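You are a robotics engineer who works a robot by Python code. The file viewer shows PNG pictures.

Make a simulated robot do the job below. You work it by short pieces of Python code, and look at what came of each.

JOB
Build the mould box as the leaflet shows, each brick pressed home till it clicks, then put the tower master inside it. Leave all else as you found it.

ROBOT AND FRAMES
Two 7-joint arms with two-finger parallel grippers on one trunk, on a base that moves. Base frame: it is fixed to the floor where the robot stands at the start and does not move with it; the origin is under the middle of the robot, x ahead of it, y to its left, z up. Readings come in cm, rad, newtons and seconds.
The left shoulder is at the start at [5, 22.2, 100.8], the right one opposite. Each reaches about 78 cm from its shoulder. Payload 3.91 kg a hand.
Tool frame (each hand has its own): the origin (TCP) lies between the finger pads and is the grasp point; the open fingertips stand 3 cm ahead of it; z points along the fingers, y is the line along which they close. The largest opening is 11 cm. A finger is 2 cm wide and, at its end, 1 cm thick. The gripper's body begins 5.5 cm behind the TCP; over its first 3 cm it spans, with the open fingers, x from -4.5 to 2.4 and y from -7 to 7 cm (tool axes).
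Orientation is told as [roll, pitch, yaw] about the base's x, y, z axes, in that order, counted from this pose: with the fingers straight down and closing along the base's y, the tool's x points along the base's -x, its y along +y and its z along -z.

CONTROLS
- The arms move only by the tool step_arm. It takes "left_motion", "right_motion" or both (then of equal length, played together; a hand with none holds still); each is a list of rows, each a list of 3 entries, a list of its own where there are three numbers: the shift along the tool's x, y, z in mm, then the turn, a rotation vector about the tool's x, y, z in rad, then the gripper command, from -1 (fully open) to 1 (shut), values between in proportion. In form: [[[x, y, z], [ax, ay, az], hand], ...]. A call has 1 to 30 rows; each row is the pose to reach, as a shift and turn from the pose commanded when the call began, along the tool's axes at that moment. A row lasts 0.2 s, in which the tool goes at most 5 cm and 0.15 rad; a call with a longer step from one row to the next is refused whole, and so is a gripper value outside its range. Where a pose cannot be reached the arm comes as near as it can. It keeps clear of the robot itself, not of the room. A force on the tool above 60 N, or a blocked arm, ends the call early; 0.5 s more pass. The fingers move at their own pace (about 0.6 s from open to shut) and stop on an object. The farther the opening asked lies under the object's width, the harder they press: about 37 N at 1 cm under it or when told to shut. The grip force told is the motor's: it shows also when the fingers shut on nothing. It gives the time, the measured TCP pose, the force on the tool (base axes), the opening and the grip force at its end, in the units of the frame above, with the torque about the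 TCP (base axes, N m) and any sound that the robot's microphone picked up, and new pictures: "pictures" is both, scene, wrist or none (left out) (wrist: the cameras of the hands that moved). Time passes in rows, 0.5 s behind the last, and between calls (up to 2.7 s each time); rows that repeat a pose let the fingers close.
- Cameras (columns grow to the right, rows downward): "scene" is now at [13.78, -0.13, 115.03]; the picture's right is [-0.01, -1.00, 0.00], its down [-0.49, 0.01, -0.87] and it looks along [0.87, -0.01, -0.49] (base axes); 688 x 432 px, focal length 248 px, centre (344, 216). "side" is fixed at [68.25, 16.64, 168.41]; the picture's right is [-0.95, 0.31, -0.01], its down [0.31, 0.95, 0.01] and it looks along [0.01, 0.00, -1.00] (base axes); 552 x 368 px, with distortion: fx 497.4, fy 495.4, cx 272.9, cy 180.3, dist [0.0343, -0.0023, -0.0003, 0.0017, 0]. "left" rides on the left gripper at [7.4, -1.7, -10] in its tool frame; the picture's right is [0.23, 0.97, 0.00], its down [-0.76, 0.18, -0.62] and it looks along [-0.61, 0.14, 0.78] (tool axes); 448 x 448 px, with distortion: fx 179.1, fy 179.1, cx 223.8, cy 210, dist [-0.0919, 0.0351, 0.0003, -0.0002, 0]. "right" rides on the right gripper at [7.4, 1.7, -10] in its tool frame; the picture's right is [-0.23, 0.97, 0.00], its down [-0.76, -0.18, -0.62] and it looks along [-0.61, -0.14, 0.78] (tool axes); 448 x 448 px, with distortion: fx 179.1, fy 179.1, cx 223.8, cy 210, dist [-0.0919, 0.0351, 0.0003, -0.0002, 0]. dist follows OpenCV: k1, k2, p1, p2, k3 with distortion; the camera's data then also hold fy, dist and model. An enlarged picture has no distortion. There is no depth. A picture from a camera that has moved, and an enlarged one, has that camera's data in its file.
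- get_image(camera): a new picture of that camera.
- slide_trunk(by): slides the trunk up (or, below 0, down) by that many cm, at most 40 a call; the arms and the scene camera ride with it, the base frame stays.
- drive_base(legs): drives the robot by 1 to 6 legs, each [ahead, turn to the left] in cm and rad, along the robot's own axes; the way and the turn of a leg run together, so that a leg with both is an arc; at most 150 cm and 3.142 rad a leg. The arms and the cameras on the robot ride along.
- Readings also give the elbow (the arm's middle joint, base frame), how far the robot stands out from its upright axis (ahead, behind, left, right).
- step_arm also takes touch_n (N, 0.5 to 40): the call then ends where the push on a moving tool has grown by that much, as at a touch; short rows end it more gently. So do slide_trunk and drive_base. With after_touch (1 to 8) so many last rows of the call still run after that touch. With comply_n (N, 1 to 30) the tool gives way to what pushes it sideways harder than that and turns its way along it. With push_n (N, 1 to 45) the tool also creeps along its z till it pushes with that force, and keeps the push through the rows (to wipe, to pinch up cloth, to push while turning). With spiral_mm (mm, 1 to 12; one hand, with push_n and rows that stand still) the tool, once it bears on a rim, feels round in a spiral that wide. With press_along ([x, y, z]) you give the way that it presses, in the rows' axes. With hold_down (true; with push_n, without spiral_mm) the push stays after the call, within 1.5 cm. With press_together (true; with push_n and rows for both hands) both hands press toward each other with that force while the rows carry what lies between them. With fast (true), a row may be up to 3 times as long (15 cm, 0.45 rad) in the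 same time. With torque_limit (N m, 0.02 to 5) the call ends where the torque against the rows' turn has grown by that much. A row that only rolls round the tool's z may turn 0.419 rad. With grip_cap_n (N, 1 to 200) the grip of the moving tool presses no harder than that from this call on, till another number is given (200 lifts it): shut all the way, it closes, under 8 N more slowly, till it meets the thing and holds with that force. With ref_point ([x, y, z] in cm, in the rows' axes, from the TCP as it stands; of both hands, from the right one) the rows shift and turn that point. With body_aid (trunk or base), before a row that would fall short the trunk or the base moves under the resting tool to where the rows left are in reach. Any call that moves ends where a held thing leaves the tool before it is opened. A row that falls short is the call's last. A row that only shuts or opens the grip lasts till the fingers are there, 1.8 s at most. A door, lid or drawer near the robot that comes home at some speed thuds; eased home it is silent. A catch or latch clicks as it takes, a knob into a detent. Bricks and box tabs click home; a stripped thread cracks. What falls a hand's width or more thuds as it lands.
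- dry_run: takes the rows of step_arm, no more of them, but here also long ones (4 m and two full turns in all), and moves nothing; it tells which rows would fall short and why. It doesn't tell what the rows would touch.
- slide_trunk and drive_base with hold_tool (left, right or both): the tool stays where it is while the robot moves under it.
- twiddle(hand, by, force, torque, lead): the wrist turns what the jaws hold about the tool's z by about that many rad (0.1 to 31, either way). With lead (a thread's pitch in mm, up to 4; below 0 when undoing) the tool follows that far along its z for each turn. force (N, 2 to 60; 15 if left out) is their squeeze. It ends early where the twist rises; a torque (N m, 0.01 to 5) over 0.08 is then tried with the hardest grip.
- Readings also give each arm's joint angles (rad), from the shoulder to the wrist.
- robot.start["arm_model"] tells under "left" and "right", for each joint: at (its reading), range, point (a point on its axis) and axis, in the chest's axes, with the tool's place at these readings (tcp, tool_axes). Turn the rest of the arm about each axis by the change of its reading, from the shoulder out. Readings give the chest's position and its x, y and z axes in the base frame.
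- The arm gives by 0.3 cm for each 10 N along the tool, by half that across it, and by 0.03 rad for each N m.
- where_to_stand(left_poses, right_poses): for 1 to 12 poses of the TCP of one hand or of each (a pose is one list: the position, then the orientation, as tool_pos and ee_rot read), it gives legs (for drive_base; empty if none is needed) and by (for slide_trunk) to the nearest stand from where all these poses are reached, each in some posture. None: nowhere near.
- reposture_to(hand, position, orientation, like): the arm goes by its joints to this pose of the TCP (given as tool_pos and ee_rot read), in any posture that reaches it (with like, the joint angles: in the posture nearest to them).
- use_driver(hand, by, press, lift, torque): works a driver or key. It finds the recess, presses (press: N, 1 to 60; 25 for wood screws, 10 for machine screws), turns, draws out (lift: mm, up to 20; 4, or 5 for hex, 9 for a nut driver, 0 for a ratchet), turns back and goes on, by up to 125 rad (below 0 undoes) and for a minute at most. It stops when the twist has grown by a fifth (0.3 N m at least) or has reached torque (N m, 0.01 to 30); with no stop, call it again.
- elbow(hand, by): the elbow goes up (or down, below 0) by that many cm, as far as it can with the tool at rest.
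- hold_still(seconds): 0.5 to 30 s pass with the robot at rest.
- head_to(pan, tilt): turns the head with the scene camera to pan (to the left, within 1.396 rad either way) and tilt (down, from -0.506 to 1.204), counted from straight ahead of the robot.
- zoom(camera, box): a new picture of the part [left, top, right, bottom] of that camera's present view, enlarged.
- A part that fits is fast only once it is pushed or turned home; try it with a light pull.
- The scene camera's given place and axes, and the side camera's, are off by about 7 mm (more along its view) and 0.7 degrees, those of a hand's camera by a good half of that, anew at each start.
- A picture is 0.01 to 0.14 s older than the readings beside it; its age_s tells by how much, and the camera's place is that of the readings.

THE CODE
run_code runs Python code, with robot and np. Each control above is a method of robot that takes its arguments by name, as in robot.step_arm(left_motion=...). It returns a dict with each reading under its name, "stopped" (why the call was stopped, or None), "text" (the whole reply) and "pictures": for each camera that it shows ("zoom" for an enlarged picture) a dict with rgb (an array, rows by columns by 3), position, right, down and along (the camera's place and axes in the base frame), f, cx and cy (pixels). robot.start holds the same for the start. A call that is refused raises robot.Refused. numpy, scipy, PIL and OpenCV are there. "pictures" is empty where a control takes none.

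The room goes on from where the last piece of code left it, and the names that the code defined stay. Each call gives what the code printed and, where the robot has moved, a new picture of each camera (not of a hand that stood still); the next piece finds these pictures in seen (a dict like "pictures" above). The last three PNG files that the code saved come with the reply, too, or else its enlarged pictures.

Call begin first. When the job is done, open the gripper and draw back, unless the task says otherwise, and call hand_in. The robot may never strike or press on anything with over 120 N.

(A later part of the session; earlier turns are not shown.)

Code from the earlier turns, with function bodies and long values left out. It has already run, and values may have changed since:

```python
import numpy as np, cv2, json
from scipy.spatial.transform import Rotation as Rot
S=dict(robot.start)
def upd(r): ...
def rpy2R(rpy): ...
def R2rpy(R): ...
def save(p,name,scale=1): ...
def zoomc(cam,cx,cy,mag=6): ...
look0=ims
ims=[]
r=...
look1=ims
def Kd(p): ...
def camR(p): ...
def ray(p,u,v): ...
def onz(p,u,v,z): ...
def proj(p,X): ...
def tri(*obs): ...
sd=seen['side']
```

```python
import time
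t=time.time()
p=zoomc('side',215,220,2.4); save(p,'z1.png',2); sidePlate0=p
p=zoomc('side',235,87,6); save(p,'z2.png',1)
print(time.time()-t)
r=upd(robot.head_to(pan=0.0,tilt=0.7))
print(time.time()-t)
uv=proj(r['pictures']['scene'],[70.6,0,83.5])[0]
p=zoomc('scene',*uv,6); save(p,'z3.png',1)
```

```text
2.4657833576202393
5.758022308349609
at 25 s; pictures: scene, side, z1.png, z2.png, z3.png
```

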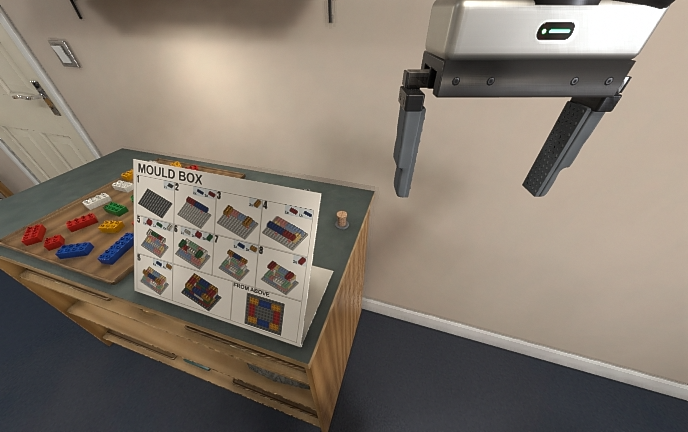

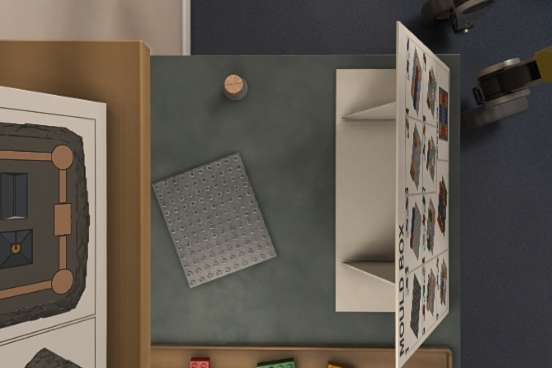

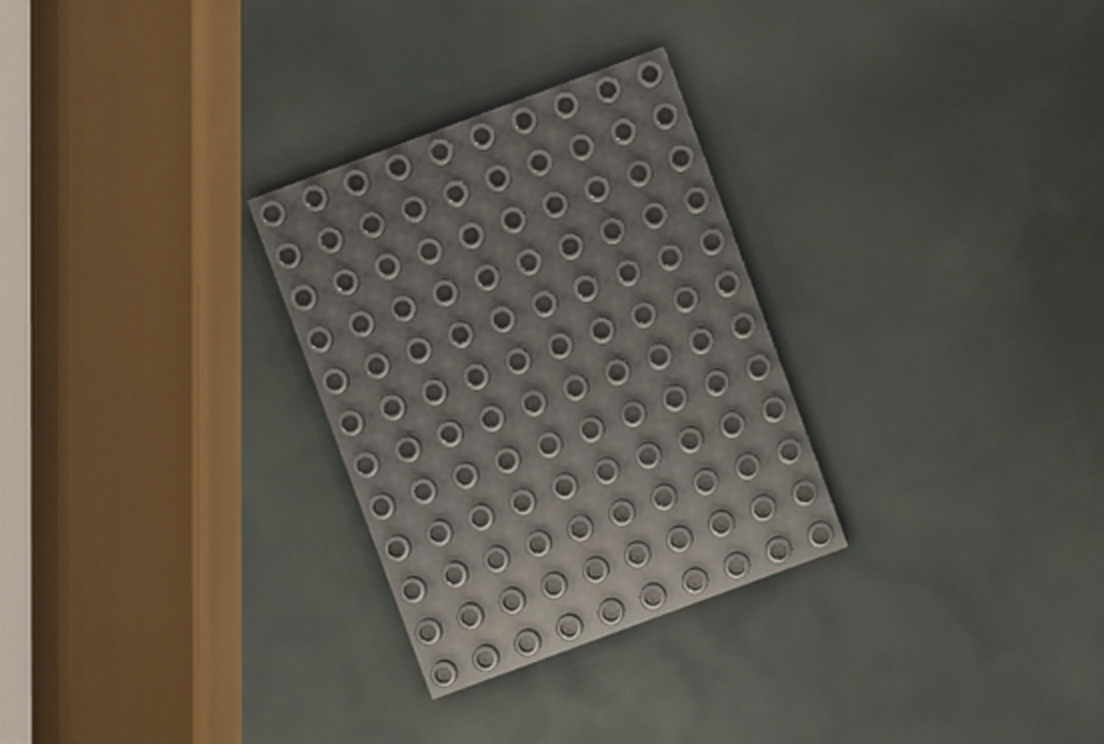

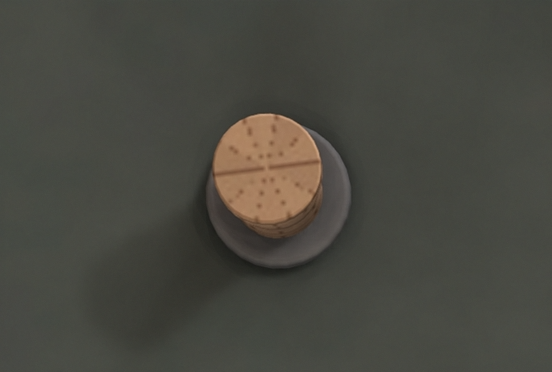

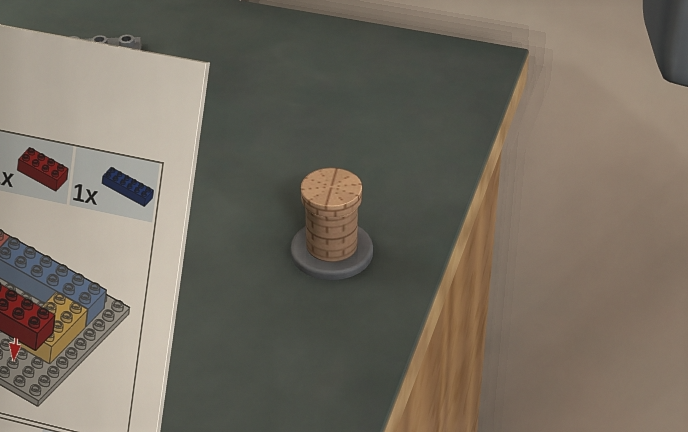

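```python
GR={'left':-1.0,'right':-1.0}
def pose(h):
    return np.array(S[h+'_tool_pos'],float), rpy2R(S[h+'_ee_rot'])
def Rdown(yaw): return rpy2R([0,0,yaw])
def mkrows(h,P,R=None,grip=None,step=3.0,astep=0.12,rv=None,hold=0):
    p0,Rc=pose(h)
    P=p0 if P is None else np.array(P,float)
    if R is None: R=Rc
    d=Rc.T@(P-p0)*10
    if rv is None: rv=Rot.from_matrix(Rc.T@R).as_rotvec()
    rv=np.array(rv,float)
    n=int(max(1,np.ceil(np.linalg.norm(d)/10/step),np.ceil(np.linalg.norm(rv)/astep)))
    g=GR[h] if grip is None else grip
    rows=[[(d*i/n).tolist(),(rv*i/n).tolist(),float(g)] for i in range(1,n+1)]
    return rows+[rows[-1]]*hold
def brief(r,hs=('left','right')):
    out=[]
    for h in hs:
        out.append(f"{h[0].upper()} pos {r[h+'_tool_pos']} rot {r[h+'_ee_rot']} F {r[h+'_wrist_force']} T {r[h+'_torque']} w {r[h+'_width']} g {r[h+'_finger_force']}")
    extra=[l for l in r['text'].split('\n') if not l.startswith(('left_','right_','time_s','trunk travel','robot x','stands out','chest','head pan','left joints allow','right joints allow'))]
    print(f"t={r['time_s']}",' | '.join(out),'| stop:',r['stopped'],*extra)
def step(h,rows,quiet=False,pictures='none',**kw):
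    r=upd(robot.step_arm(**{h+'_motion':rows},pictures=pictures,**kw))
    GR[h]=rows[-1][2]
    if not quiet or r['stopped']: brief(r,(h,))
    return r
def move(h,P=None,R=None,grip=None,step_=3.0,astep=0.12,rv=None,hold=0,quiet=False,**kw):
    rows=mkrows(h,P,R,grip,step_,astep,rv,hold)
    assert len(rows)<=30,len(rows)
    return step(h,rows,quiet=quiet,**kw)
AM=robot.start['arm_model']
def fk(h,q):
    m=AM[h]; T=np.eye(4); pts=[]; axs=[]
    for i in range(7):
        p=np.array(m['point'][i]); a=np.array(m['axis'][i]); a=a/np.linalg.norm(a)
        pts.append(T[:3,:3]@p+T[:3,3]); axs.append(T[:3,:3]@a)
        Ri=Rot.from_rotvec(a*(q[i]-m['at'][i])).as_matrix()
        Ti=np.eye(4);Ti[:3,:3]=Ri;Ti[:3,3]=p-Ri@p
        T=T@Ti
    return T[:3,:3]@np.array(m['tcp'])+T[:3,3], T[:3,:3]@np.array(m['tool_axes']).T, np.array(pts), np.array(axs)
print(fk('left',S['left_joint angles'])[0]+S['chest position'],S['left_tool_pos'])
rows=mkrows('right',[40,-25,122],rv=[0,0,3.0])
print(robot.dry_run(right_motion=rows)['text'])
rows2=mkrows('right',[40,-25,122],rv=[0,0,-3.0])
print(robot.dry_run(right_motion=rows2)['text'])
```

```text
[ 39.53  23.48 139.8 ] [39.66, 23.4, 139.83]
every row is in reach
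right hand would fall short: row 11, 12, 13, 14, 15, 16, 17, 18, 19, 20, 21, 22, 23, 24, 25 (row 11: joint 6, 7 at its end (1 is at the shoulder); short by 0.9 cm and 0.14 rad; another posture of the arm reaches the last pose; with body_aid the robot looks for a place from which the rows are in reach)
at 25 s; pictures: scene, side
```

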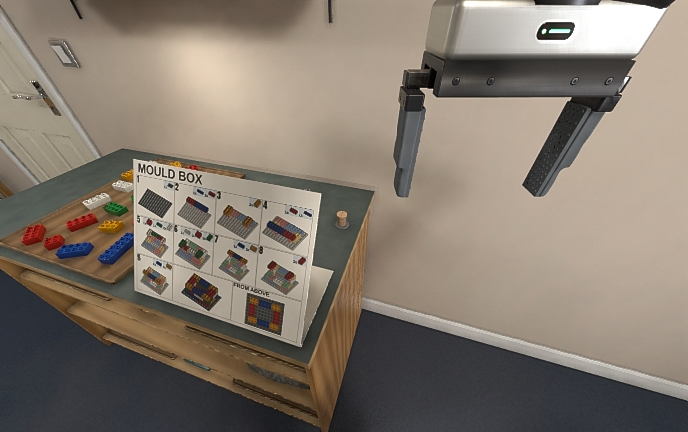

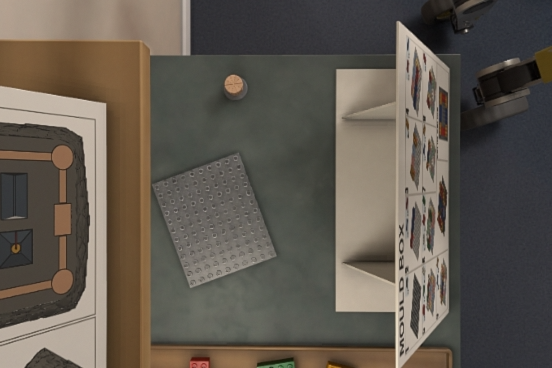

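```python
r=step('right',rows)
p,R=pose('right')
R2=Rot.from_rotvec([0,0.45,0]).as_matrix()@R
rows=mkrows('right',[45,-25,118],R2)
print(robot.dry_run(right_motion=rows)['text'])
r=step('right',rows,pictures='wrist')
body0=r['pictures']['right']; save(body0,'a.png',2)
```

```text
t=30.3 R pos [39.92, -24.96, 122.01] rot [-0.002, -0.002, -3.001] F [0.6, -0.4, 0.5] T [0.0, 0.0, -0.05] w 11.0 g 0.0 | stop: None
every row is in reach
t=31.5 R pos [45.12, -24.97, 117.97] rot [-0.064, -0.451, -2.989] F [1.6, -0.1, 0.3] T [-0.03, -0.01, -0.03] w 11.0 g 0.1 | stop: None
at 31 s; pictures: scene, right, side, a.png
```

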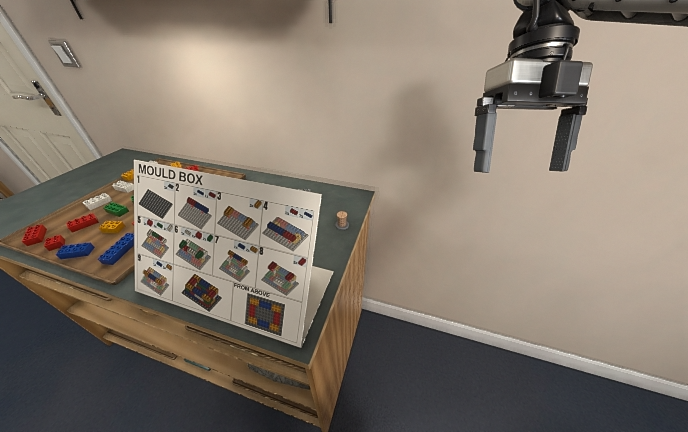

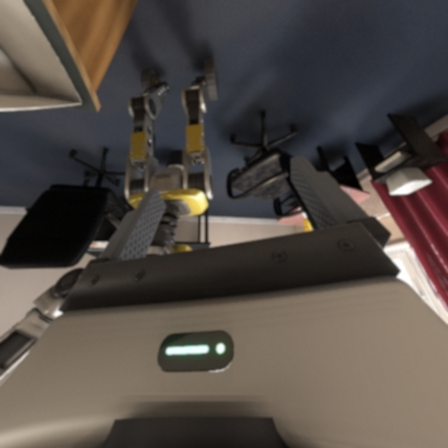

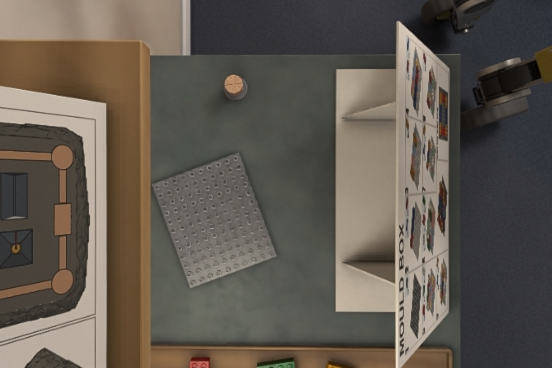

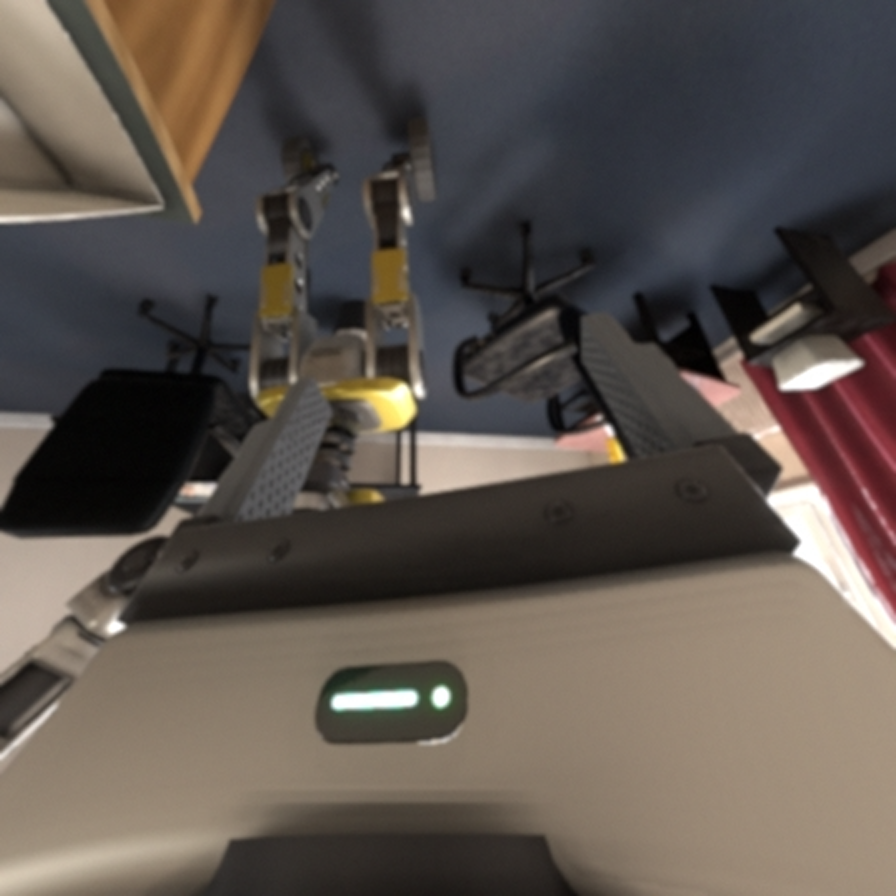

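```python
TH=np.arctan2(-sd['right'][1],-sd['right'][0]); print(TH)
TH=-0.305
OA=np.array([np.cos(TH),np.sin(TH)]); OL=np.array([-np.sin(TH),np.cos(TH)]); O=np.array([31.5,6.4])
def AL(X): 
    X=np.array(X,float); return np.r_[(X[:2]-O)@OA,(X[:2]-O)@OL,X[2:]]
def XY(a,l,z=None):
    v=O+a*OA+l*OL
    return v if z is None else np.r_[v,z]
for n,uv in dict(cl1=(146,305),cl2=(211,298),cr1=(526,228),cr2=(466,276),cr3=(590,260),wr=(425,140),wl=(296,150)).items():
    X=onz(body0,uv[0]/2,uv[1]/2,3); print(n,X,AL(X))
for n,uv in dict(hipL=(252,395),hipR=(422,395)).items():
    o,d=ray(body0,uv[0]/2,uv[1]/2); print(n,o+d*(0-o[0])/d[0])
print(AL([0,0]))
p=zoomc('right',140,160,2); save(p['rgb'][::-1,::-1],'a.png',2)
```

```text
-0.3114403371599889
cl1 [-50.44 117.02   3.  ] [-111.37   80.91    3.  ]
cl2 [-51.04  84.88   3.  ] [-102.29   50.07    3.  ]
cr1 [-33.61 -53.37   3.  ] [-44.16 -76.56   3.  ]
cr2 [-54.61 -29.87   3.  ] [-71.24 -60.46   3.  ]
cr3 [-51.2  -82.21   3.  ] [ -52.28 -109.35    3.  ]
wr [  0.05 -19.51   3.  ] [-22.22 -34.16   3.  ]
wl [ 1.86 19.9   3.  ] [-32.33   3.97   3.  ]
hipL [ 0.   15.67 88.33]
hipR [  0.   -17.88  91.43]
[-28.12 -15.56]
at 31 s; pictures: a.png
```

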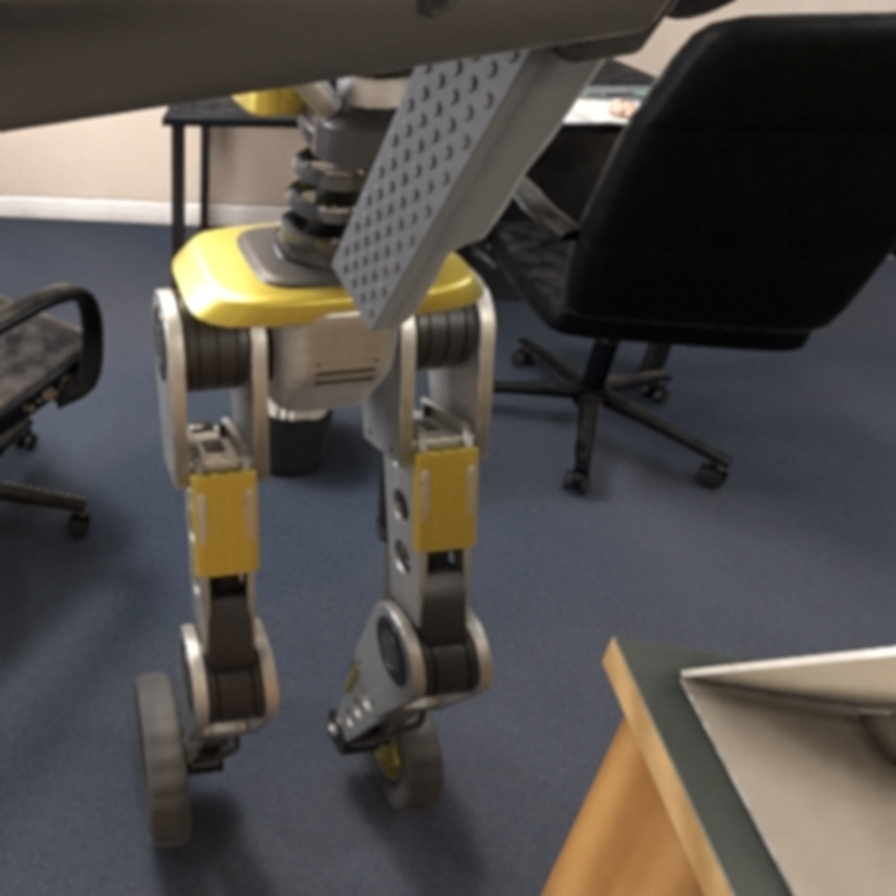

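```python
r=upd(robot.head_to(pan=0.2,tilt=0.0)); s2=r['pictures']['scene']
save(s2,'a.png',2)
print('shelf corner',[ (AL(x[0]),x[1]) for x in [tri((sd,146,41),(look0[3],392,157))]])
```

```text
shelf corner [(array([ 38.8 ,  14.11, 141.61]), [14.3, 3.1])]
at 33 s; pictures: scene, side, a.png
```

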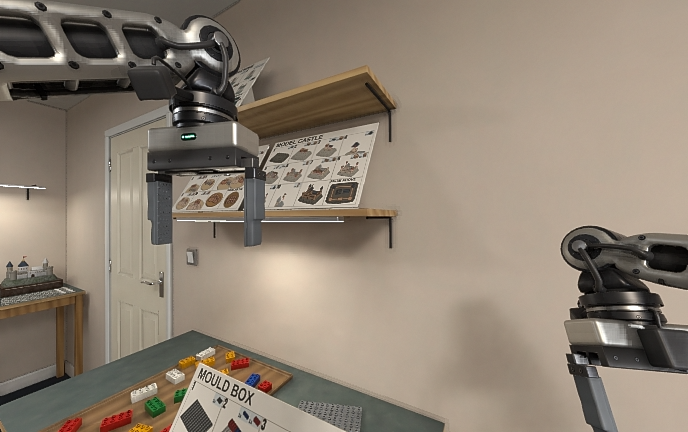

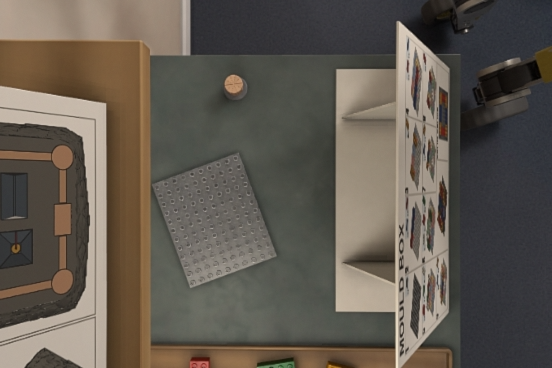

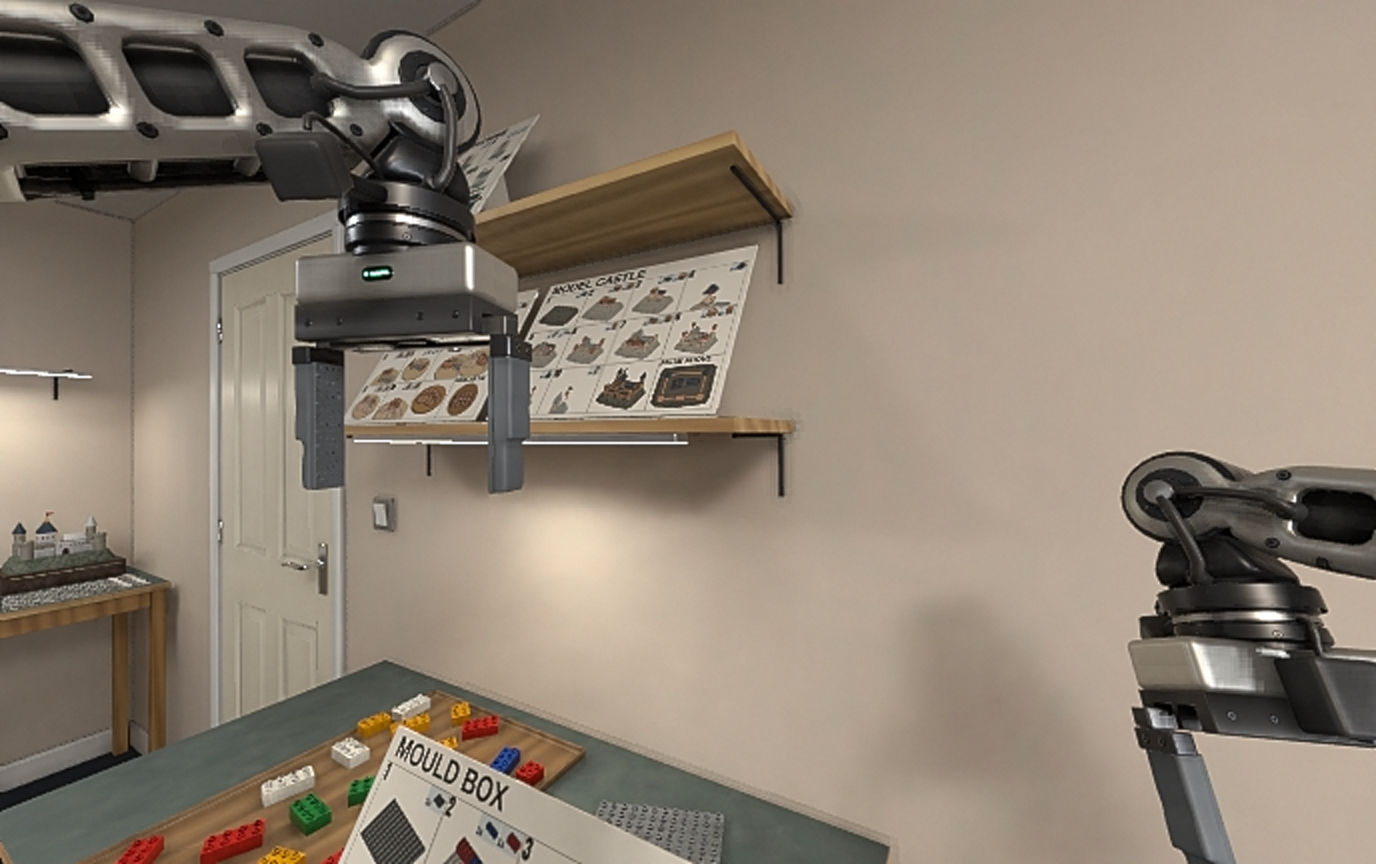

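```python
for n,a,b in [('shelf front R',(359,209),(392,157)),('shelf back R',(397,211),(424,176)),('bracket bottom',(391,247),(419,212)),('lamp R',(343,221),(370,176))]:
    X,e=tri((s2,*a),(look0[3],*b)); print(n,AL(X),e)
X,e=tri((s2,359,209),(look0[3],392,157),(sd,146,41)); print(AL(X),e)
for n,uv in dict(trayBL=(217,346),trayBR=(292,375),tBL=(193,330),tBR=(444,418),leafTL=(200,363)).items():
    print(n,AL(onz(s2,*uv,81 if n!='leafTL' else 108.8)))
for uv in [(240,152),(276,256),(190,288),(153,184)]: print('plate',AL(onz(sd,*uv,81.5)))
print('tower',AL([70.6,0,85]))
for uv in [(336,69),(336,311)]: print('leaf foot',AL(onz(sd,*uv,81)))
print('tray edge',AL(onz(sd,300,346,82)))
```

```text
shelf front R [ 39.02  15.73 141.73] [3.0, 2.9]
shelf back R [ 62.2   14.09 141.67] [0.0, 0.0]
bracket bottom [ 61.4   15.8  130.09] [0.0, 0.0]
lamp R [ 42.63  23.04 138.75] [0.1, 0.1]
[ 38.47  14.78 141.81] [5.6, 1.9, 26.9]
trayBL [54.64 95.21 81.  ]
trayBR [55.32 51.8  81.  ]
tBL [ 58.46 120.7   81.  ]
tBR [61.76 -0.14 81.  ]
leafTL [ 15.58  42.82 108.8 ]
plate [38.67 16.28 81.5 ]
plate [32.5  34.57 81.5 ]
plate [47.59 40.11 81.5 ]
plate [53.95 21.8  81.5 ]
tower [39.22  5.64 85.  ]
leaf foot [21.81  1.82 81.  ]
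leaf foot [22.06 44.35 81.  ]
tray edge [28.45 50.14 82.  ]
at 33 s; pictures: none, as the robot has not moved
```

```python
print(S['right_joint angles'],S['right_elbow'],S['stands out'])
for q in ([0,0,0,0.04,0,0,0],[0,0.15,0,0.3,0,0,0],[-0.6,0.15,0,2.0,0,1.4,0],[-0.6,0.15,0,2.0,0,-1.4,0],[-0.6,0.15,0,2.0,-1.57,1.4,0],[-0.6,0.15,0,2.0,1.57,1.4,0]):
  for h in ('right','left'):
    p,R,pts,ax=fk(h,q); print(h,q,'tcp',p,'z',R[:,2],'x',R[:,0],'elbow',pts[3],'wrist',pts[5])
```

```text
[2.108, 0.599, -2.032, 1.208, -0.88, 1.993, 0.431] [27.27, -37.14, 133.15] [59.2, 29.3, 42.2, 44.7]
right [0, 0, 0, 0.04, 0, 0, 0] tcp [  6.93 -22.24 -77.61] z [ 0.04 -0.   -1.  ] x [-1.    0.   -0.04] elbow [  7.   -22.22 -29.76] wrist [  6.16 -22.22 -58.63]
left [0, 0, 0, 0.04, 0, 0, 0] tcp [  6.91  22.22 -77.61] z [ 0.04 -0.   -1.  ] x [-1.    0.   -0.04] elbow [  6.99  22.23 -29.76] wrist [  6.15  22.22 -58.62]
right [0, 0.15, 0, 0.3, 0, 0, 0] tcp [ 19.24 -33.6  -75.16] z [ 0.3  -0.14 -0.94] x [-0.96 -0.04 -0.29] elbow [  7.   -26.67 -29.43] wrist [ 13.61 -30.87 -57.22]
left [0, 0.15, 0, 0.3, 0, 0, 0] tcp [ 19.21  33.58 -75.17] z [ 0.3   0.14 -0.94] x [-0.96  0.04 -0.29] elbow [  6.99  26.67 -29.43] wrist [ 13.6   30.87 -57.22]
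right [-0.6, 0.15, 0, 2.0, 0, 1.4, 0] tcp [ 24.26 -22.42 -14.63] z [0.33 0.14 0.93] x [ 0.94  0.04 -0.34] elbow [ -9.97 -26.67 -25.42] wrist [ 18.02 -25.15 -32.37]
left [-0.6, 0.15, 0, 2.0, 0, 1.4, 0] tcp [ 24.26  22.4  -14.64] z [ 0.33 -0.14  0.93] x [ 0.94 -0.04 -0.34] elbow [ -9.97  26.67 -25.41] wrist [ 18.01  25.15 -32.37]
right [-0.6, 0.15, 0, 2.0, 0, -1.4, 0] tcp [ 18.13 -27.5  -51.23] z [ 0.01 -0.12 -0.99] x [-1.   -0.08  0.01] elbow [ -9.97 -26.67 -25.42] wrist [ 18.02 -25.15 -32.37]
left [-0.6, 0.15, 0, 2.0, 0, -1.4, 0] tcp [ 18.1   27.5  -51.23] z [ 0.01  0.12 -0.99] x [-1.    0.08  0.01] elbow [ -9.97  26.67 -25.41] wrist [ 18.01  25.15 -32.37]
right [-0.6, 0.15, 0, 2.0, -1.57, 1.4, 0] tcp [ 19.61  -6.44 -35.23] z [ 0.08  0.99 -0.15] x [ 0.98 -0.11 -0.15] elbow [ -9.97 -26.67 -25.42] wrist [ 18.02 -25.16 -32.38]
left [-0.6, 0.15, 0, 2.0, -1.57, 1.4, 0] tcp [ 19.6    6.44 -35.23] z [ 0.08 -0.99 -0.15] x [ 0.98  0.11 -0.15] elbow [ -9.97  26.67 -25.41] wrist [ 18.01  25.15 -32.37]
right [-0.6, 0.15, 0, 2.0, 1.57, 1.4, 0] tcp [ 22.77 -43.47 -30.61] z [ 0.25 -0.96  0.09] x [ 0.95  0.23 -0.19] elbow [ -9.97 -26.67 -25.42] wrist [ 18.02 -25.16 -32.36]
left [-0.6, 0.15, 0, 2.0, 1.57, 1.4, 0] tcp [ 22.76  43.46 -30.61] z [0.25 0.96 0.09] x [ 0.95 -0.23 -0.19] elbow [ -9.97  26.67 -25.41] wrist [ 18.01  25.15 -32.37]
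at 33 s; pictures: none, as the robot has not moved
```

```python
def chest():
    return np.array(S['chest position'],float), np.array(S['chest axes'],float).T
def repost(h,q,quiet=False):
    p,R,_,_=fk(h,q); c,C=chest()
    r=upd(robot.reposture_to(hand=h,position=(c+C@p).tolist(),orientation=R2rpy(C@R).tolist(),like=list(map(float,q))))
    if not quiet: brief(r,(h,)); print(r[h+'_joint angles'],r[h+'_elbow'],r['stands out'])
    return r
p,R=pose('right')
r=move('right',[42,-32,110],Rot.from_rotvec([0,-0.45,0]).as_matrix()@R)
r=move('right',[40,-35,100],rv=[0,0,-3.0]); print(S['right_joint angles'],S['right_elbow'])
try:
    repost('right',[-0.7,0.15,0,2.05,0,-1.35,0])
except robot.Refused as e: print(e)
```

```text
t=34.2 R pos [41.76, -31.75, 110.31] rot [-0.001, 0.004, -3.001] F [-0.2, 0.8, 0.3] T [-0.01, -0.03, -0.04] w 11.0 g 0.0 | stop: None
t=39.6 R pos [39.99, -35.33, 99.6] rot [0.001, 0.0, -0.001] F [-0.2, 0.0, 1.0] T [-0.01, -0.03, 0.01] w 11.0 g 0.1 | stop: None
[1.936, 1.246, -2.084, 1.895, -1.513, 1.377, -2.527] [16.03, -49.77, 124.19]
t=45.2 R pos [15.26, -27.11, 70.04] rot [-0.115, 0.004, 0.098] F [-0.5, 0.7, -0.5] T [0.01, 0.03, -0.01] w 11.0 g 0.0 | stop: None
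[-0.703, 0.148, 0.003, 2.063, 0.0, -1.36, -0.005] [-12.49, -26.83, 96.89] [44.3, 29.3, 42.0, 34.2]
at 45 s; pictures: scene, right, side
```

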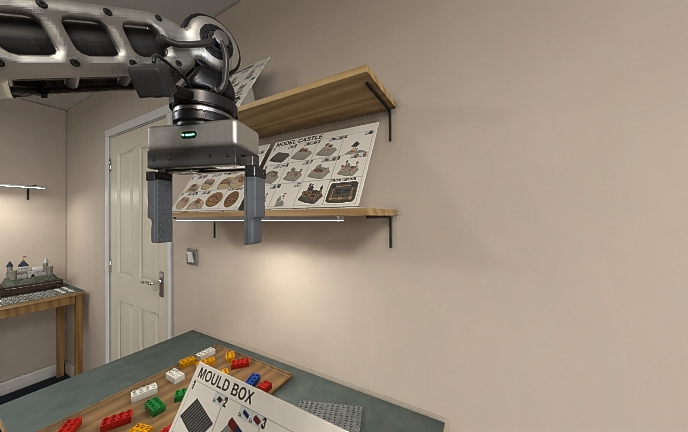

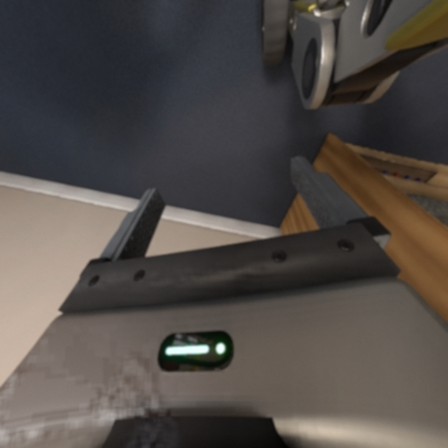

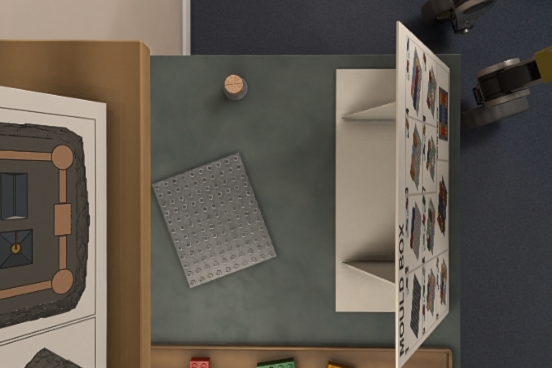

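```python
o,d=ray(seen['right'],310,105); print('knee', o+d*(-15-o[1])/d[1], S['chest position'])
def show(h='left'): print('  q',S[h+'_joint angles'],'elbow',S[h+'_elbow'],'chest',S['chest position'],'out',S['stands out'])
r=move('left',[28,20,122]); show()
r=move('left',[24,30,104],Rdown(1.0)); show()
r=move('left',[17,55,98],Rdown(1.57)); show()
r=move('left',[17,55,86],Rdown(1.57)); show()
```

```text
knee [ 13.91 -15.    44.73] [0.06, -0.07, 120.77]
t=47.3 L pos [28.2, 20.01, 121.93] rot [0.0, -0.002, 0.0] F [-0.3, 0.1, 0.4] T [0.0, 0.03, -0.03] w 11.0 g 0.1 | stop: None
  q [2.658, 0.939, -1.998, 2.175, -0.808, 1.651, -2.012] elbow [14.44, 45.09, 137.24] chest [0.09, 0.06, 120.84] out [32.7, 29.3, 51.8, 34.2]
t=49.1 L pos [25.03, 27.45, 108.89] rot [0.005, 0.003, 0.733] F [-0.1, 0.1, 0.5] T [-0.01, -0.01, 0.01] w 11.0 g 0.0 | stop: None left hand out of reach, approached as far as the arm can: row 7 (row 7: joint 4 at its end (1 is at the shoulder); short by 1.2 cm and 0.052 rad)
  q [2.48, 1.429, -2.164, 2.51, -1.248, 1.665, -1.353] elbow [9.66, 51.33, 124.85] chest [0.08, 0.03, 120.8] out [30.6, 29.3, 57.8, 34.2]
t=51.8 L pos [17.12, 54.66, 97.92] rot [-0.001, 0.008, 1.564] F [0.3, -1.0, 0.1] T [-0.04, 0.01, 0.01] w 11.0 g 0.0 | stop: None
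  q [1.852, 2.218, -1.824, 1.995, -1.728, 1.616, -1.784] elbow [-10.57, 47.21, 115.97] chest [-0.04, 0.07, 120.8] out [29.3, 29.3, 59.4, 34.2]
t=53.0 L pos [17.31, 55.3, 85.88] rot [0.0, -0.002, 1.569] F [-0.6, 1.3, 0.9] T [-0.01, 0.0, 0.02] w 11.0 g 0.1 | stop: None
  q [1.909, 2.157, -2.25, 1.845, -1.873, 1.253, -1.772] elbow [-8.96, 47.97, 114.89] chest [-0.01, -0.15, 120.94] out [29.3, 29.3, 59.7, 34.2]
at 53 s; pictures: scene, left, side
```

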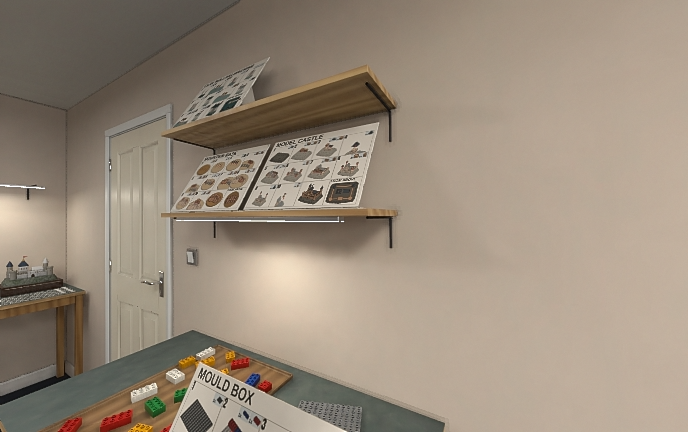

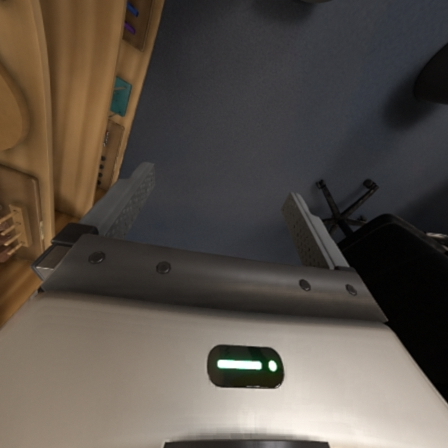

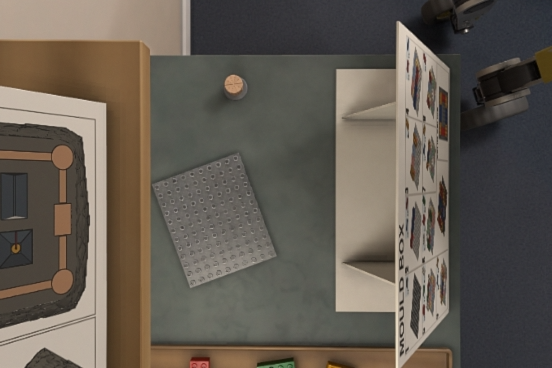

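```python
r=upd(robot.elbow(hand='left',by=12)); brief(r,('left',)); show()
r=move('left',[17,55,98],Rdown(1.57)); show()
r=move('left',[20,60,88],Rdown(0.3)); show()
r=move('left',[12,50,88],Rdown(2.0)); show()
r=move('left',[17,55,86],Rdown(1.57)); show()
from scipy.optimize import least_squares
LO=np.array(AM['left']['range'])[:,0]; HI=np.array(AM['left']['range'])[:,1]
def ik(P,R,q0,elb=None,h='left',w=0.02):
    def f(q):
        p,Rr,pts,_=fk(h,q)
        e=np.r_[p-P,20*Rot.from_matrix(Rr@R.T).as_rotvec(),0.01*(q-q0)]
        if elb is not None: e=np.r_[e,w*(pts[3]-elb)]
        return e
    s=least_squares(f,np.clip(q0,LO+1e-3,HI-1e-3),bounds=(LO,HI))
    p,Rr,pts,_=fk(h,s.x)
    return s.x,np.linalg.norm(s.fun[:6]),pts[3]
q0=np.array(S['left_joint angles'])
for e in ([-10,45,-5],[0,45,10],[12,45,10],[25,35,5],[25,35,-10],[5,35,-30]):
    print(e,ik(np.array([17,55,-35.]),Rdown(1.57),q0,np.array(e,float)))
```

```text
t=55.0 L pos [17.36, 55.19, 86.11] rot [-0.001, -0.002, 1.571] F [0.9, 0.3, -0.4] T [0.0, 0.02, 0.01] w 11.0 g 0.0 | stop: None
  q [0.925, 1.936, -1.742, 1.847, -1.548, 0.764, -1.689] elbow [-2.29, 50.71, 125.91] chest [-0.02, -0.14, 120.95] out [29.3, 29.3, 59.7, 34.2]
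t=56.2 L pos [16.84, 54.91, 98.07] rot [-0.001, -0.002, 1.569] F [0.8, -0.6, 0.3] T [0.02, 0.01, 0.02] w 11.0 g 0.0 | stop: None
  q [0.939, 2.197, -1.433, 2.004, -1.391, 1.075, -1.784] elbow [-7.62, 47.37, 130.56] chest [-0.0, -0.14, 120.96] out [29.3, 29.3, 59.4, 34.2]
t=59.0 L pos [19.59, 59.67, 88.78] rot [0.003, 0.002, 0.418] F [0.1, 0.2, 0.2] T [0.01, 0.01, 0.02] w 11.0 g 0.1 | stop: None left hand out of reach, approached as far as the arm can: row 11 (row 11: joint 7 at its end (1 is at the shoulder); short by 1.0 cm and 0.105 rad)
  q [1.382, 1.95, -1.887, 1.681, -1.555, 1.079, -3.007] elbow [-4.13, 50.59, 121.4] chest [0.01, -0.03, 120.41] out [29.3, 29.3, 66.5, 34.2]
t=62.4 L pos [11.99, 50.0, 87.97] rot [-0.005, -0.007, 1.993] F [-0.3, 0.5, 1.5] T [0.0, -0.02, 0.0] w 11.0 g 0.0 | stop: None
  q [1.361, 2.248, -2.0, 2.152, -1.813, 1.004, -1.203] elbow [-12.07, 46.55, 122.93] chest [-0.05, -0.01, 119.94] out [29.3, 29.3, 54.8, 34.2]
t=63.5 L pos [17.02, 54.87, 86.19] rot [0.001, 0.007, 1.571] F [0.2, 0.1, 0.2] T [0.01, 0.0, -0.01] w 11.0 g 0.0 | stop: None
  q [1.361, 2.023, -1.979, 1.878, -1.663, 0.976, -1.709] elbow [-6.2, 49.55, 121.74] chest [-0.03, -0.01, 119.99] out [29.3, 29.3, 59.4, 34.2]
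[-10, 45, -5] (array([ 1.91,  2.17, -2.25,  1.85, -1.88,  1.25, -1.77]), np.float64(0.0011919651982042069), array([-9.18, 47.71, -6.26]))
[0, 45, 10] (array([ 0.44,  1.93, -1.44,  1.85, -1.4 ,  0.57, -1.72]), np.float64(0.0018568423875455547), array([ 1.54, 50.75,  8.01]))
[12, 45, 10] (array([-0.5 ,  2.12, -0.92,  1.85, -0.33,  0.2 , -2.5 ]), np.float64(0.00013399683921037502), array([12.88, 48.45, 11.81]))
[25, 35, 5] (array([-0.65,  2.18, -0.88,  1.85,  0.24,  0.2 , -3.  ]), np.float64(0.013729827121063428), array([15.5 , 47.51, 11.84]))
[25, 35, -10] (array([-0.65,  2.18, -0.88,  1.85,  0.24,  0.2 , -3.  ]), np.float64(0.015900372778234844), array([15.5 , 47.51, 11.83]))
[5, 35, -30] (array([ 2.57,  2.57, -2.24,  1.85, -2.33,  1.79, -2.09]), np.float64(0.01286515389986108), array([ -6.98,  39.74, -20.96]))
at 64 s; pictures: scene, left, side
```

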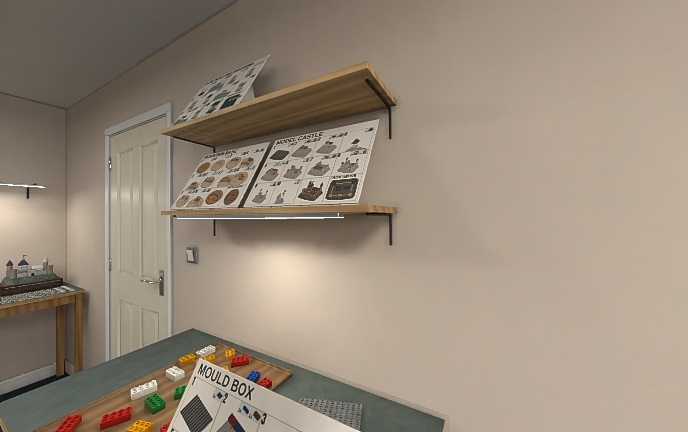

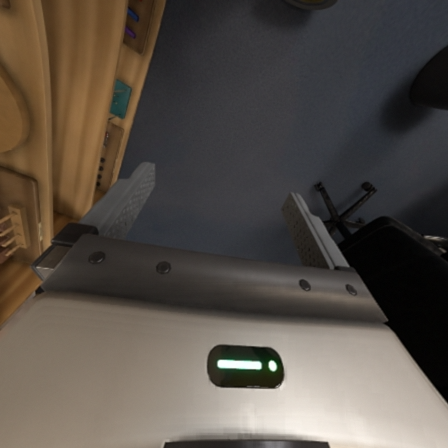

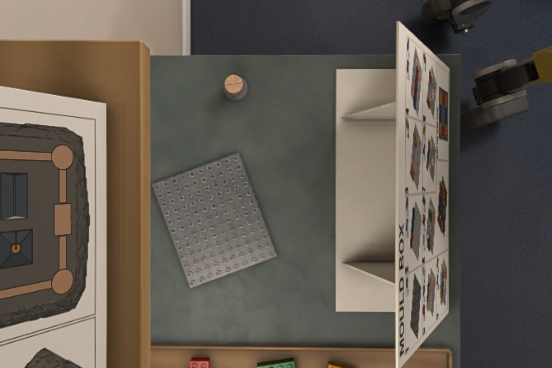

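```python
def simq(q,P,R,h='left',n=20):
    q=np.array(q,float); p0,Rs,_,_=fk(h,q); rv=Rot.from_matrix(R@Rs.T).as_rotvec(); out=[]
    for i in range(1,n+1):
        Pt=p0+(P-p0)*i/n; Rt=Rot.from_rotvec(rv*i/n).as_matrix()@Rs
        for it in range(3):
            p,Rc,pts,ax=fk(h,q)
            J=np.vstack([np.cross(ax,p-pts).T/100,ax.T])
            e=np.r_[(Pt-p)/100,Rot.from_matrix(Rt@Rc.T).as_rotvec()]
            q=q+J.T@np.linalg.solve(J@J.T+1e-6*np.eye(6),e)
        out.append(q.copy())
    return out
q=simq([1.852,2.218,-1.824,1.995,-1.728,1.616,-1.784],np.array([17.3,55.4,-35.]),Rdown(1.57))[-1];print(q,'obs [1.909,2.157,-2.25,1.845,-1.873,1.253,-1.772]')
q=simq([0.925,1.936,-1.742,1.847,-1.548,0.764,-1.689],np.array([16.84,55.05,-22.9]),Rdown(1.57))[-1];print(q,'obs [0.939, 2.197, -1.433, 2.004, -1.391, 1.075, -1.784]')
q=simq([2.737,0.487,-2.232,1.143,-0.689,2.009,-2.632],np.array([28.1,20,1.1]),Rdown(0))[-1];print(q,'obs [2.658, 0.939, -1.998, 2.175, -0.808, 1.651, -2.012]')
lp=seen['left']
print(AL(onz(lp,320,183,3)),AL(onz(lp,370,184,3)))
p=zoomc('left',370,220,3); save(p,'a.png')
```

```text
[ 1.92  2.16 -2.26  1.83 -1.87  1.25 -1.78] obs [1.909,2.157,-2.25,1.845,-1.873,1.253,-1.772]
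[ 0.97  2.19 -1.45  2.   -1.4   1.09 -1.79] obs [0.939, 2.197, -1.433, 2.004, -1.391, 1.075, -1.784]
[ 2.92  0.83 -2.31  2.18 -0.71  1.51 -2.16] obs [2.658, 0.939, -1.998, 2.175, -0.808, 1.651, -2.012]
[-101.64   50.98    3.  ] [-129.95   34.57    3.  ]
at 64 s; pictures: a.png
```

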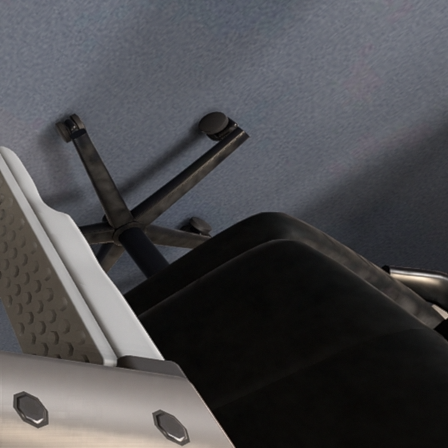

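```python
def wrap(a): return (a+np.pi)%(2*np.pi)-np.pi
def rob():
    x,y,h=S['robot x, y, heading']; a=AL([x,y]); return np.array([a[0],a[1],wrap(h-TH)])
def Rz(a): return Rot.from_rotvec([0,0,a]).as_matrix()
def clear_q(q,c=None,C=None):
    if c is None: c,C=chest()
    p,R,pts,_=fk('left',q)
    sph=[]
    for a,b,rad in ((pts[1],pts[3],6.0),(pts[3],pts[5],6.0)):
        for t in np.linspace(0,1,7): sph.append((a+(b-a)*t,rad))
    for loc,rad in (((0,0,-13),5),((0,4.5,-8),3.5),((0,-4.5,-8),3.5),((7.4,-1.7,-11),3.2),((0,5.5,1.5),1.5),((0,-5.5,1.5),1.5)):
        sph.append((p+R@np.array(loc),rad))
    X=np.array([AL(c+C@s) for s,_ in sph]); rad=np.array([r for _,r in sph])
    def box(lo,hi): return np.linalg.norm(np.maximum(0,np.maximum(np.array(lo)-X,X-np.array(hi))),axis=1)-rad
    leaf=min(box((2+14*t-1,1,81),(2+14*t+1,45,81+28*t)).min() for t in np.linspace(0,1,8))
    leaf=min(leaf,box((16,8,81),(22,38,98)).min())
    shelf=min(box((38,13.5,138),(63,130,200)).min(),box((60,14,129),(63,18,140)).min())
    wall=(62-X[:,0]-rad).min()
    return np.array([leaf,shelf,wall,np.minimum(q-LO,HI-q).min()])
def predict(P,R,q=None,c=None,C=None,rvz=None):
    if c is None: c,C=chest()
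    q=np.array(S['left_joint angles']) if q is None else q
    qs=simq(q,C.T@(np.array(P)-c),C.T@R)
    cl=np.array([clear_q(x,c,C) for x in qs]).min(0)
    return qs[-1],cl
def drive(legs,**kw):
    r=upd(robot.drive_base(legs=[[float(a),float(b)] for a,b in legs],**kw))
    print('drive',np.array(legs).round(2).tolist(),'->',rob().round(3),'t',r['time_s'],'stop:',r['stopped'])
    return r
qc,e,el=ik(np.array([33,19,-4.]),Rdown(0.9),np.array(S['left_joint angles']),np.array([14,45,12.]))
print(qc,e,el)
print(predict([33,19,116],Rdown(0.9)))
print(predict([30,40,105],Rdown(1.3)))
r=move('left',[22,50,104],Rdown(1.3)); show()
print(predict([33,19,116],Rdown(0.9)))
```

```text
[ 2.42  0.89 -1.98  2.13 -1.    1.55 -1.12] 0.0028818316608496854 [18.93 44.21 14.56]
(array([ 1.78,  0.91, -1.24,  2.13, -1.18,  1.91, -0.93]), array([11.9 , 34.48, 56.65,  0.1 ]))
(array([ 1.54,  1.67, -1.39,  2.17, -1.48,  1.69, -1.34]), array([14.87, 45.46, 65.52,  0.32]))
t=65.4 L pos [21.93, 50.22, 103.95] rot [-0.003, -0.002, 1.299] F [1.2, 0.3, 0.8] T [0.03, -0.02, 0.03] w 11.0 g 0.0 | stop: None
  q [1.487, 2.047, -1.436, 2.091, -1.508, 1.602, -1.794] elbow [-6.97, 49.61, 121.9] chest [0.02, 0.06, 120.66] out [29.3, 29.3, 55.6, 34.2]
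(array([ 1.71,  0.9 , -1.18,  2.14, -1.21,  1.93, -0.92]), array([11.9 , 34.48, 56.65,  0.08]))
at 65 s; pictures: scene, left, side
```

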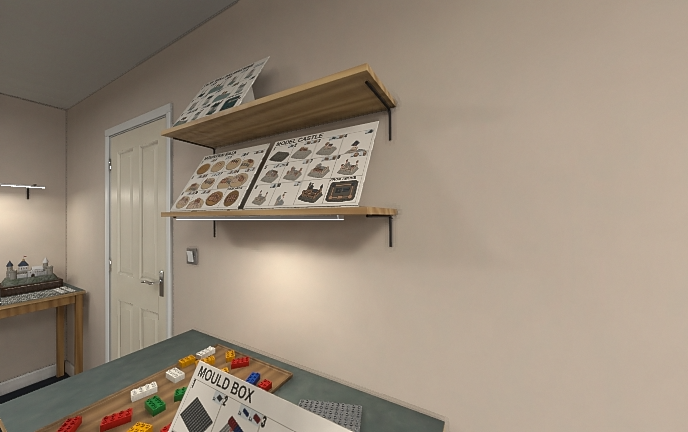

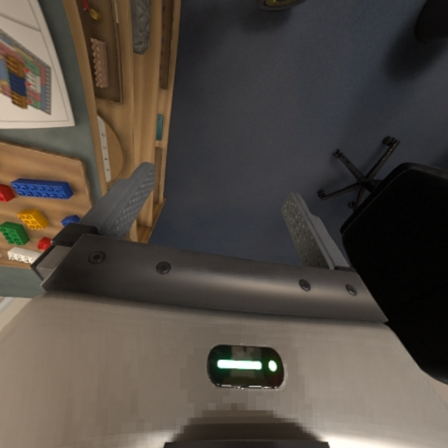

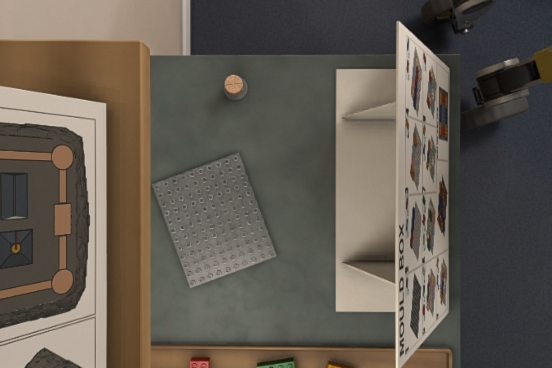

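```python
r=move('left',[33,19,116],Rdown(0.9)); show()
r=upd(robot.elbow(hand='left',by=131-S['left_elbow'][2])); show()
r=upd(robot.head_to(pan=0.0,tilt=0.6))
print(rob())
t=time.time()
r=drive([[0,-np.pi/2-rob()[2]]])
r=drive([[rob()[1]+28,0]])
r=drive([[0,-rob()[2]]])
print(time.time()-t); show()
```

```text
t=68.3 L pos [33.0, 18.88, 115.78] rot [0.003, 0.001, 0.902] F [0.2, -1.1, -0.6] T [-0.05, 0.01, 0.03] w 11.0 g 0.1 | stop: None
  q [1.869, 0.922, -1.363, 2.128, -1.166, 1.843, -0.958] elbow [23.59, 44.81, 126.15] chest [0.04, 0.09, 120.09] out [39.3, 29.3, 51.1, 34.2]
  q [2.178, 0.93, -1.728, 2.133, -1.086, 1.662, -1.045] elbow [21.15, 44.92, 130.97] chest [0.02, -0.13, 120.39] out [39.3, 29.3, 51.1, 34.2]
[-28.04 -15.82   0.3 ]
drive [[0.0, -1.87]] -> [-27.88 -15.38  -1.6 ] t 75.6 stop: None
drive [[12.62, 0.0]] -> [-28.23 -28.2   -1.6 ] t 77.2 stop: None
drive [[0.0, 1.6]] -> [-28.65 -28.02   0.04] t 81.5 stop: None
10.263399839401245
  q [2.171, 0.932, -1.723, 2.133, -1.089, 1.665, -1.045] elbow [28.43, 25.79, 130.78] chest [-4.15, -11.87, 120.52] out [39.4, 29.3, 51.1, 34.2]
at 82 s; pictures: scene, right, left, side
```

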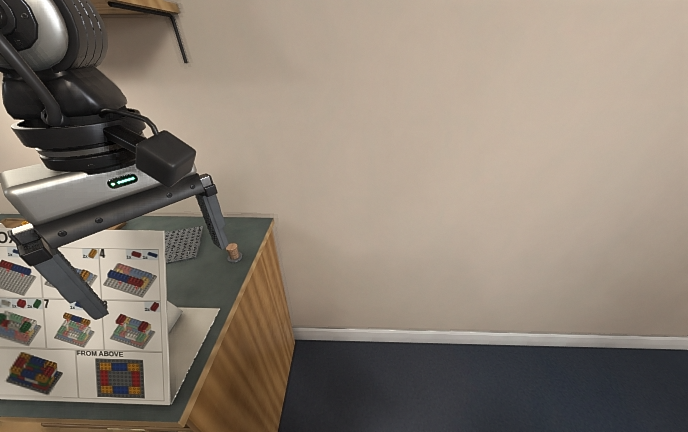

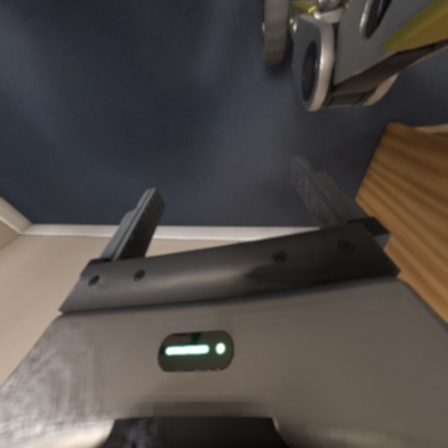

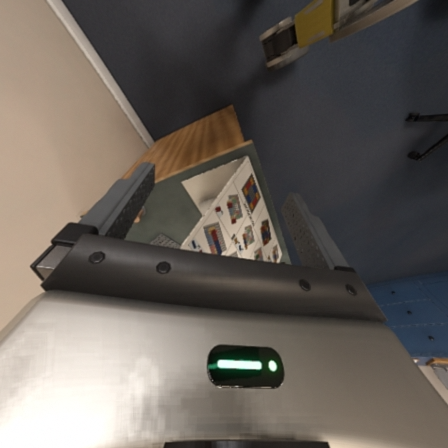

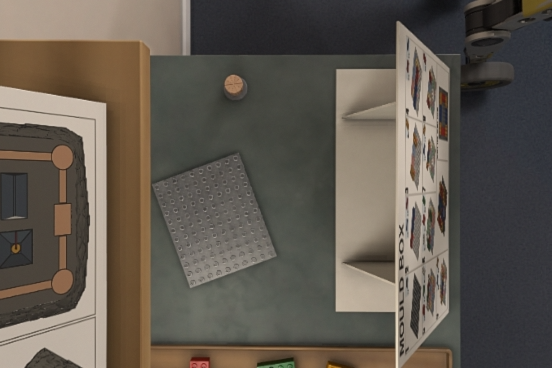

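```python
def goto(a,l,hd=None,back=False,tol=0.02):
    r0=rob(); d=np.array([a,l])-r0[:2]
    if np.linalg.norm(d)>1.0:
        ang=np.arctan2(d[1],d[0])+(np.pi if back else 0)
        for k in range(3):
            e=wrap(ang-rob()[2])
            if abs(e)<tol: break
            r=drive([[0,e/1.02 if abs(e)>0.3 else e]])
            if r['stopped']: return r
            d=np.array([a,l])-rob()[:2]; ang=np.arctan2(d[1],d[0])+(np.pi if back else 0)
        r=drive([[np.linalg.norm(d)*(-1 if back else 1),0]])
        if r['stopped']: return r
    if hd is not None:
        for k in range(2):
            e=wrap(hd-rob()[2])
            if abs(e)<0.04: break
            r=drive([[0,e/1.02]])
            if r['stopped']: return r
goto(16,-28,0)
show(); print(clear_q(np.array(S['left_joint angles'])))
YU=TH+np.radians(108.7)
print(YU)
print(predict(XY(44,12,102),Rdown(YU-0.5)))
print(predict(XY(43,28,98),Rdown(YU)))
```

```text
drive [[0.0, -0.03]] -> [-28.64 -28.02  -0.01] t 82.4 stop: None
drive [[44.64, 0.0]] -> [ -2.76 -28.19  -0.  ] t 88.7 stop: stopped in leg 1: the robot was blocked (the scanner: something stands in the base's way); the commanded pose is now the measured one
  q [2.171, 0.932, -1.723, 2.133, -1.089, 1.665, -1.044] elbow [54.2, 16.42, 131.11] chest [20.56, -19.88, 120.3] out [39.4, 29.3, 51.1, 34.2]
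[10.45 11.29 24.28  0.34]
1.5921728969178364
(array([ 1.87,  1.14, -1.96,  1.52, -1.44,  1.46, -1.39]), array([ 8.01,  8.13, 10.07,  0.34]))
(array([ 1.76,  1.18, -2.02,  1.02, -1.37,  1.38, -1.44]), array([ 6.52,  6.97, 11.24,  0.33]))
at 89 s; pictures: scene, right, left, side
```

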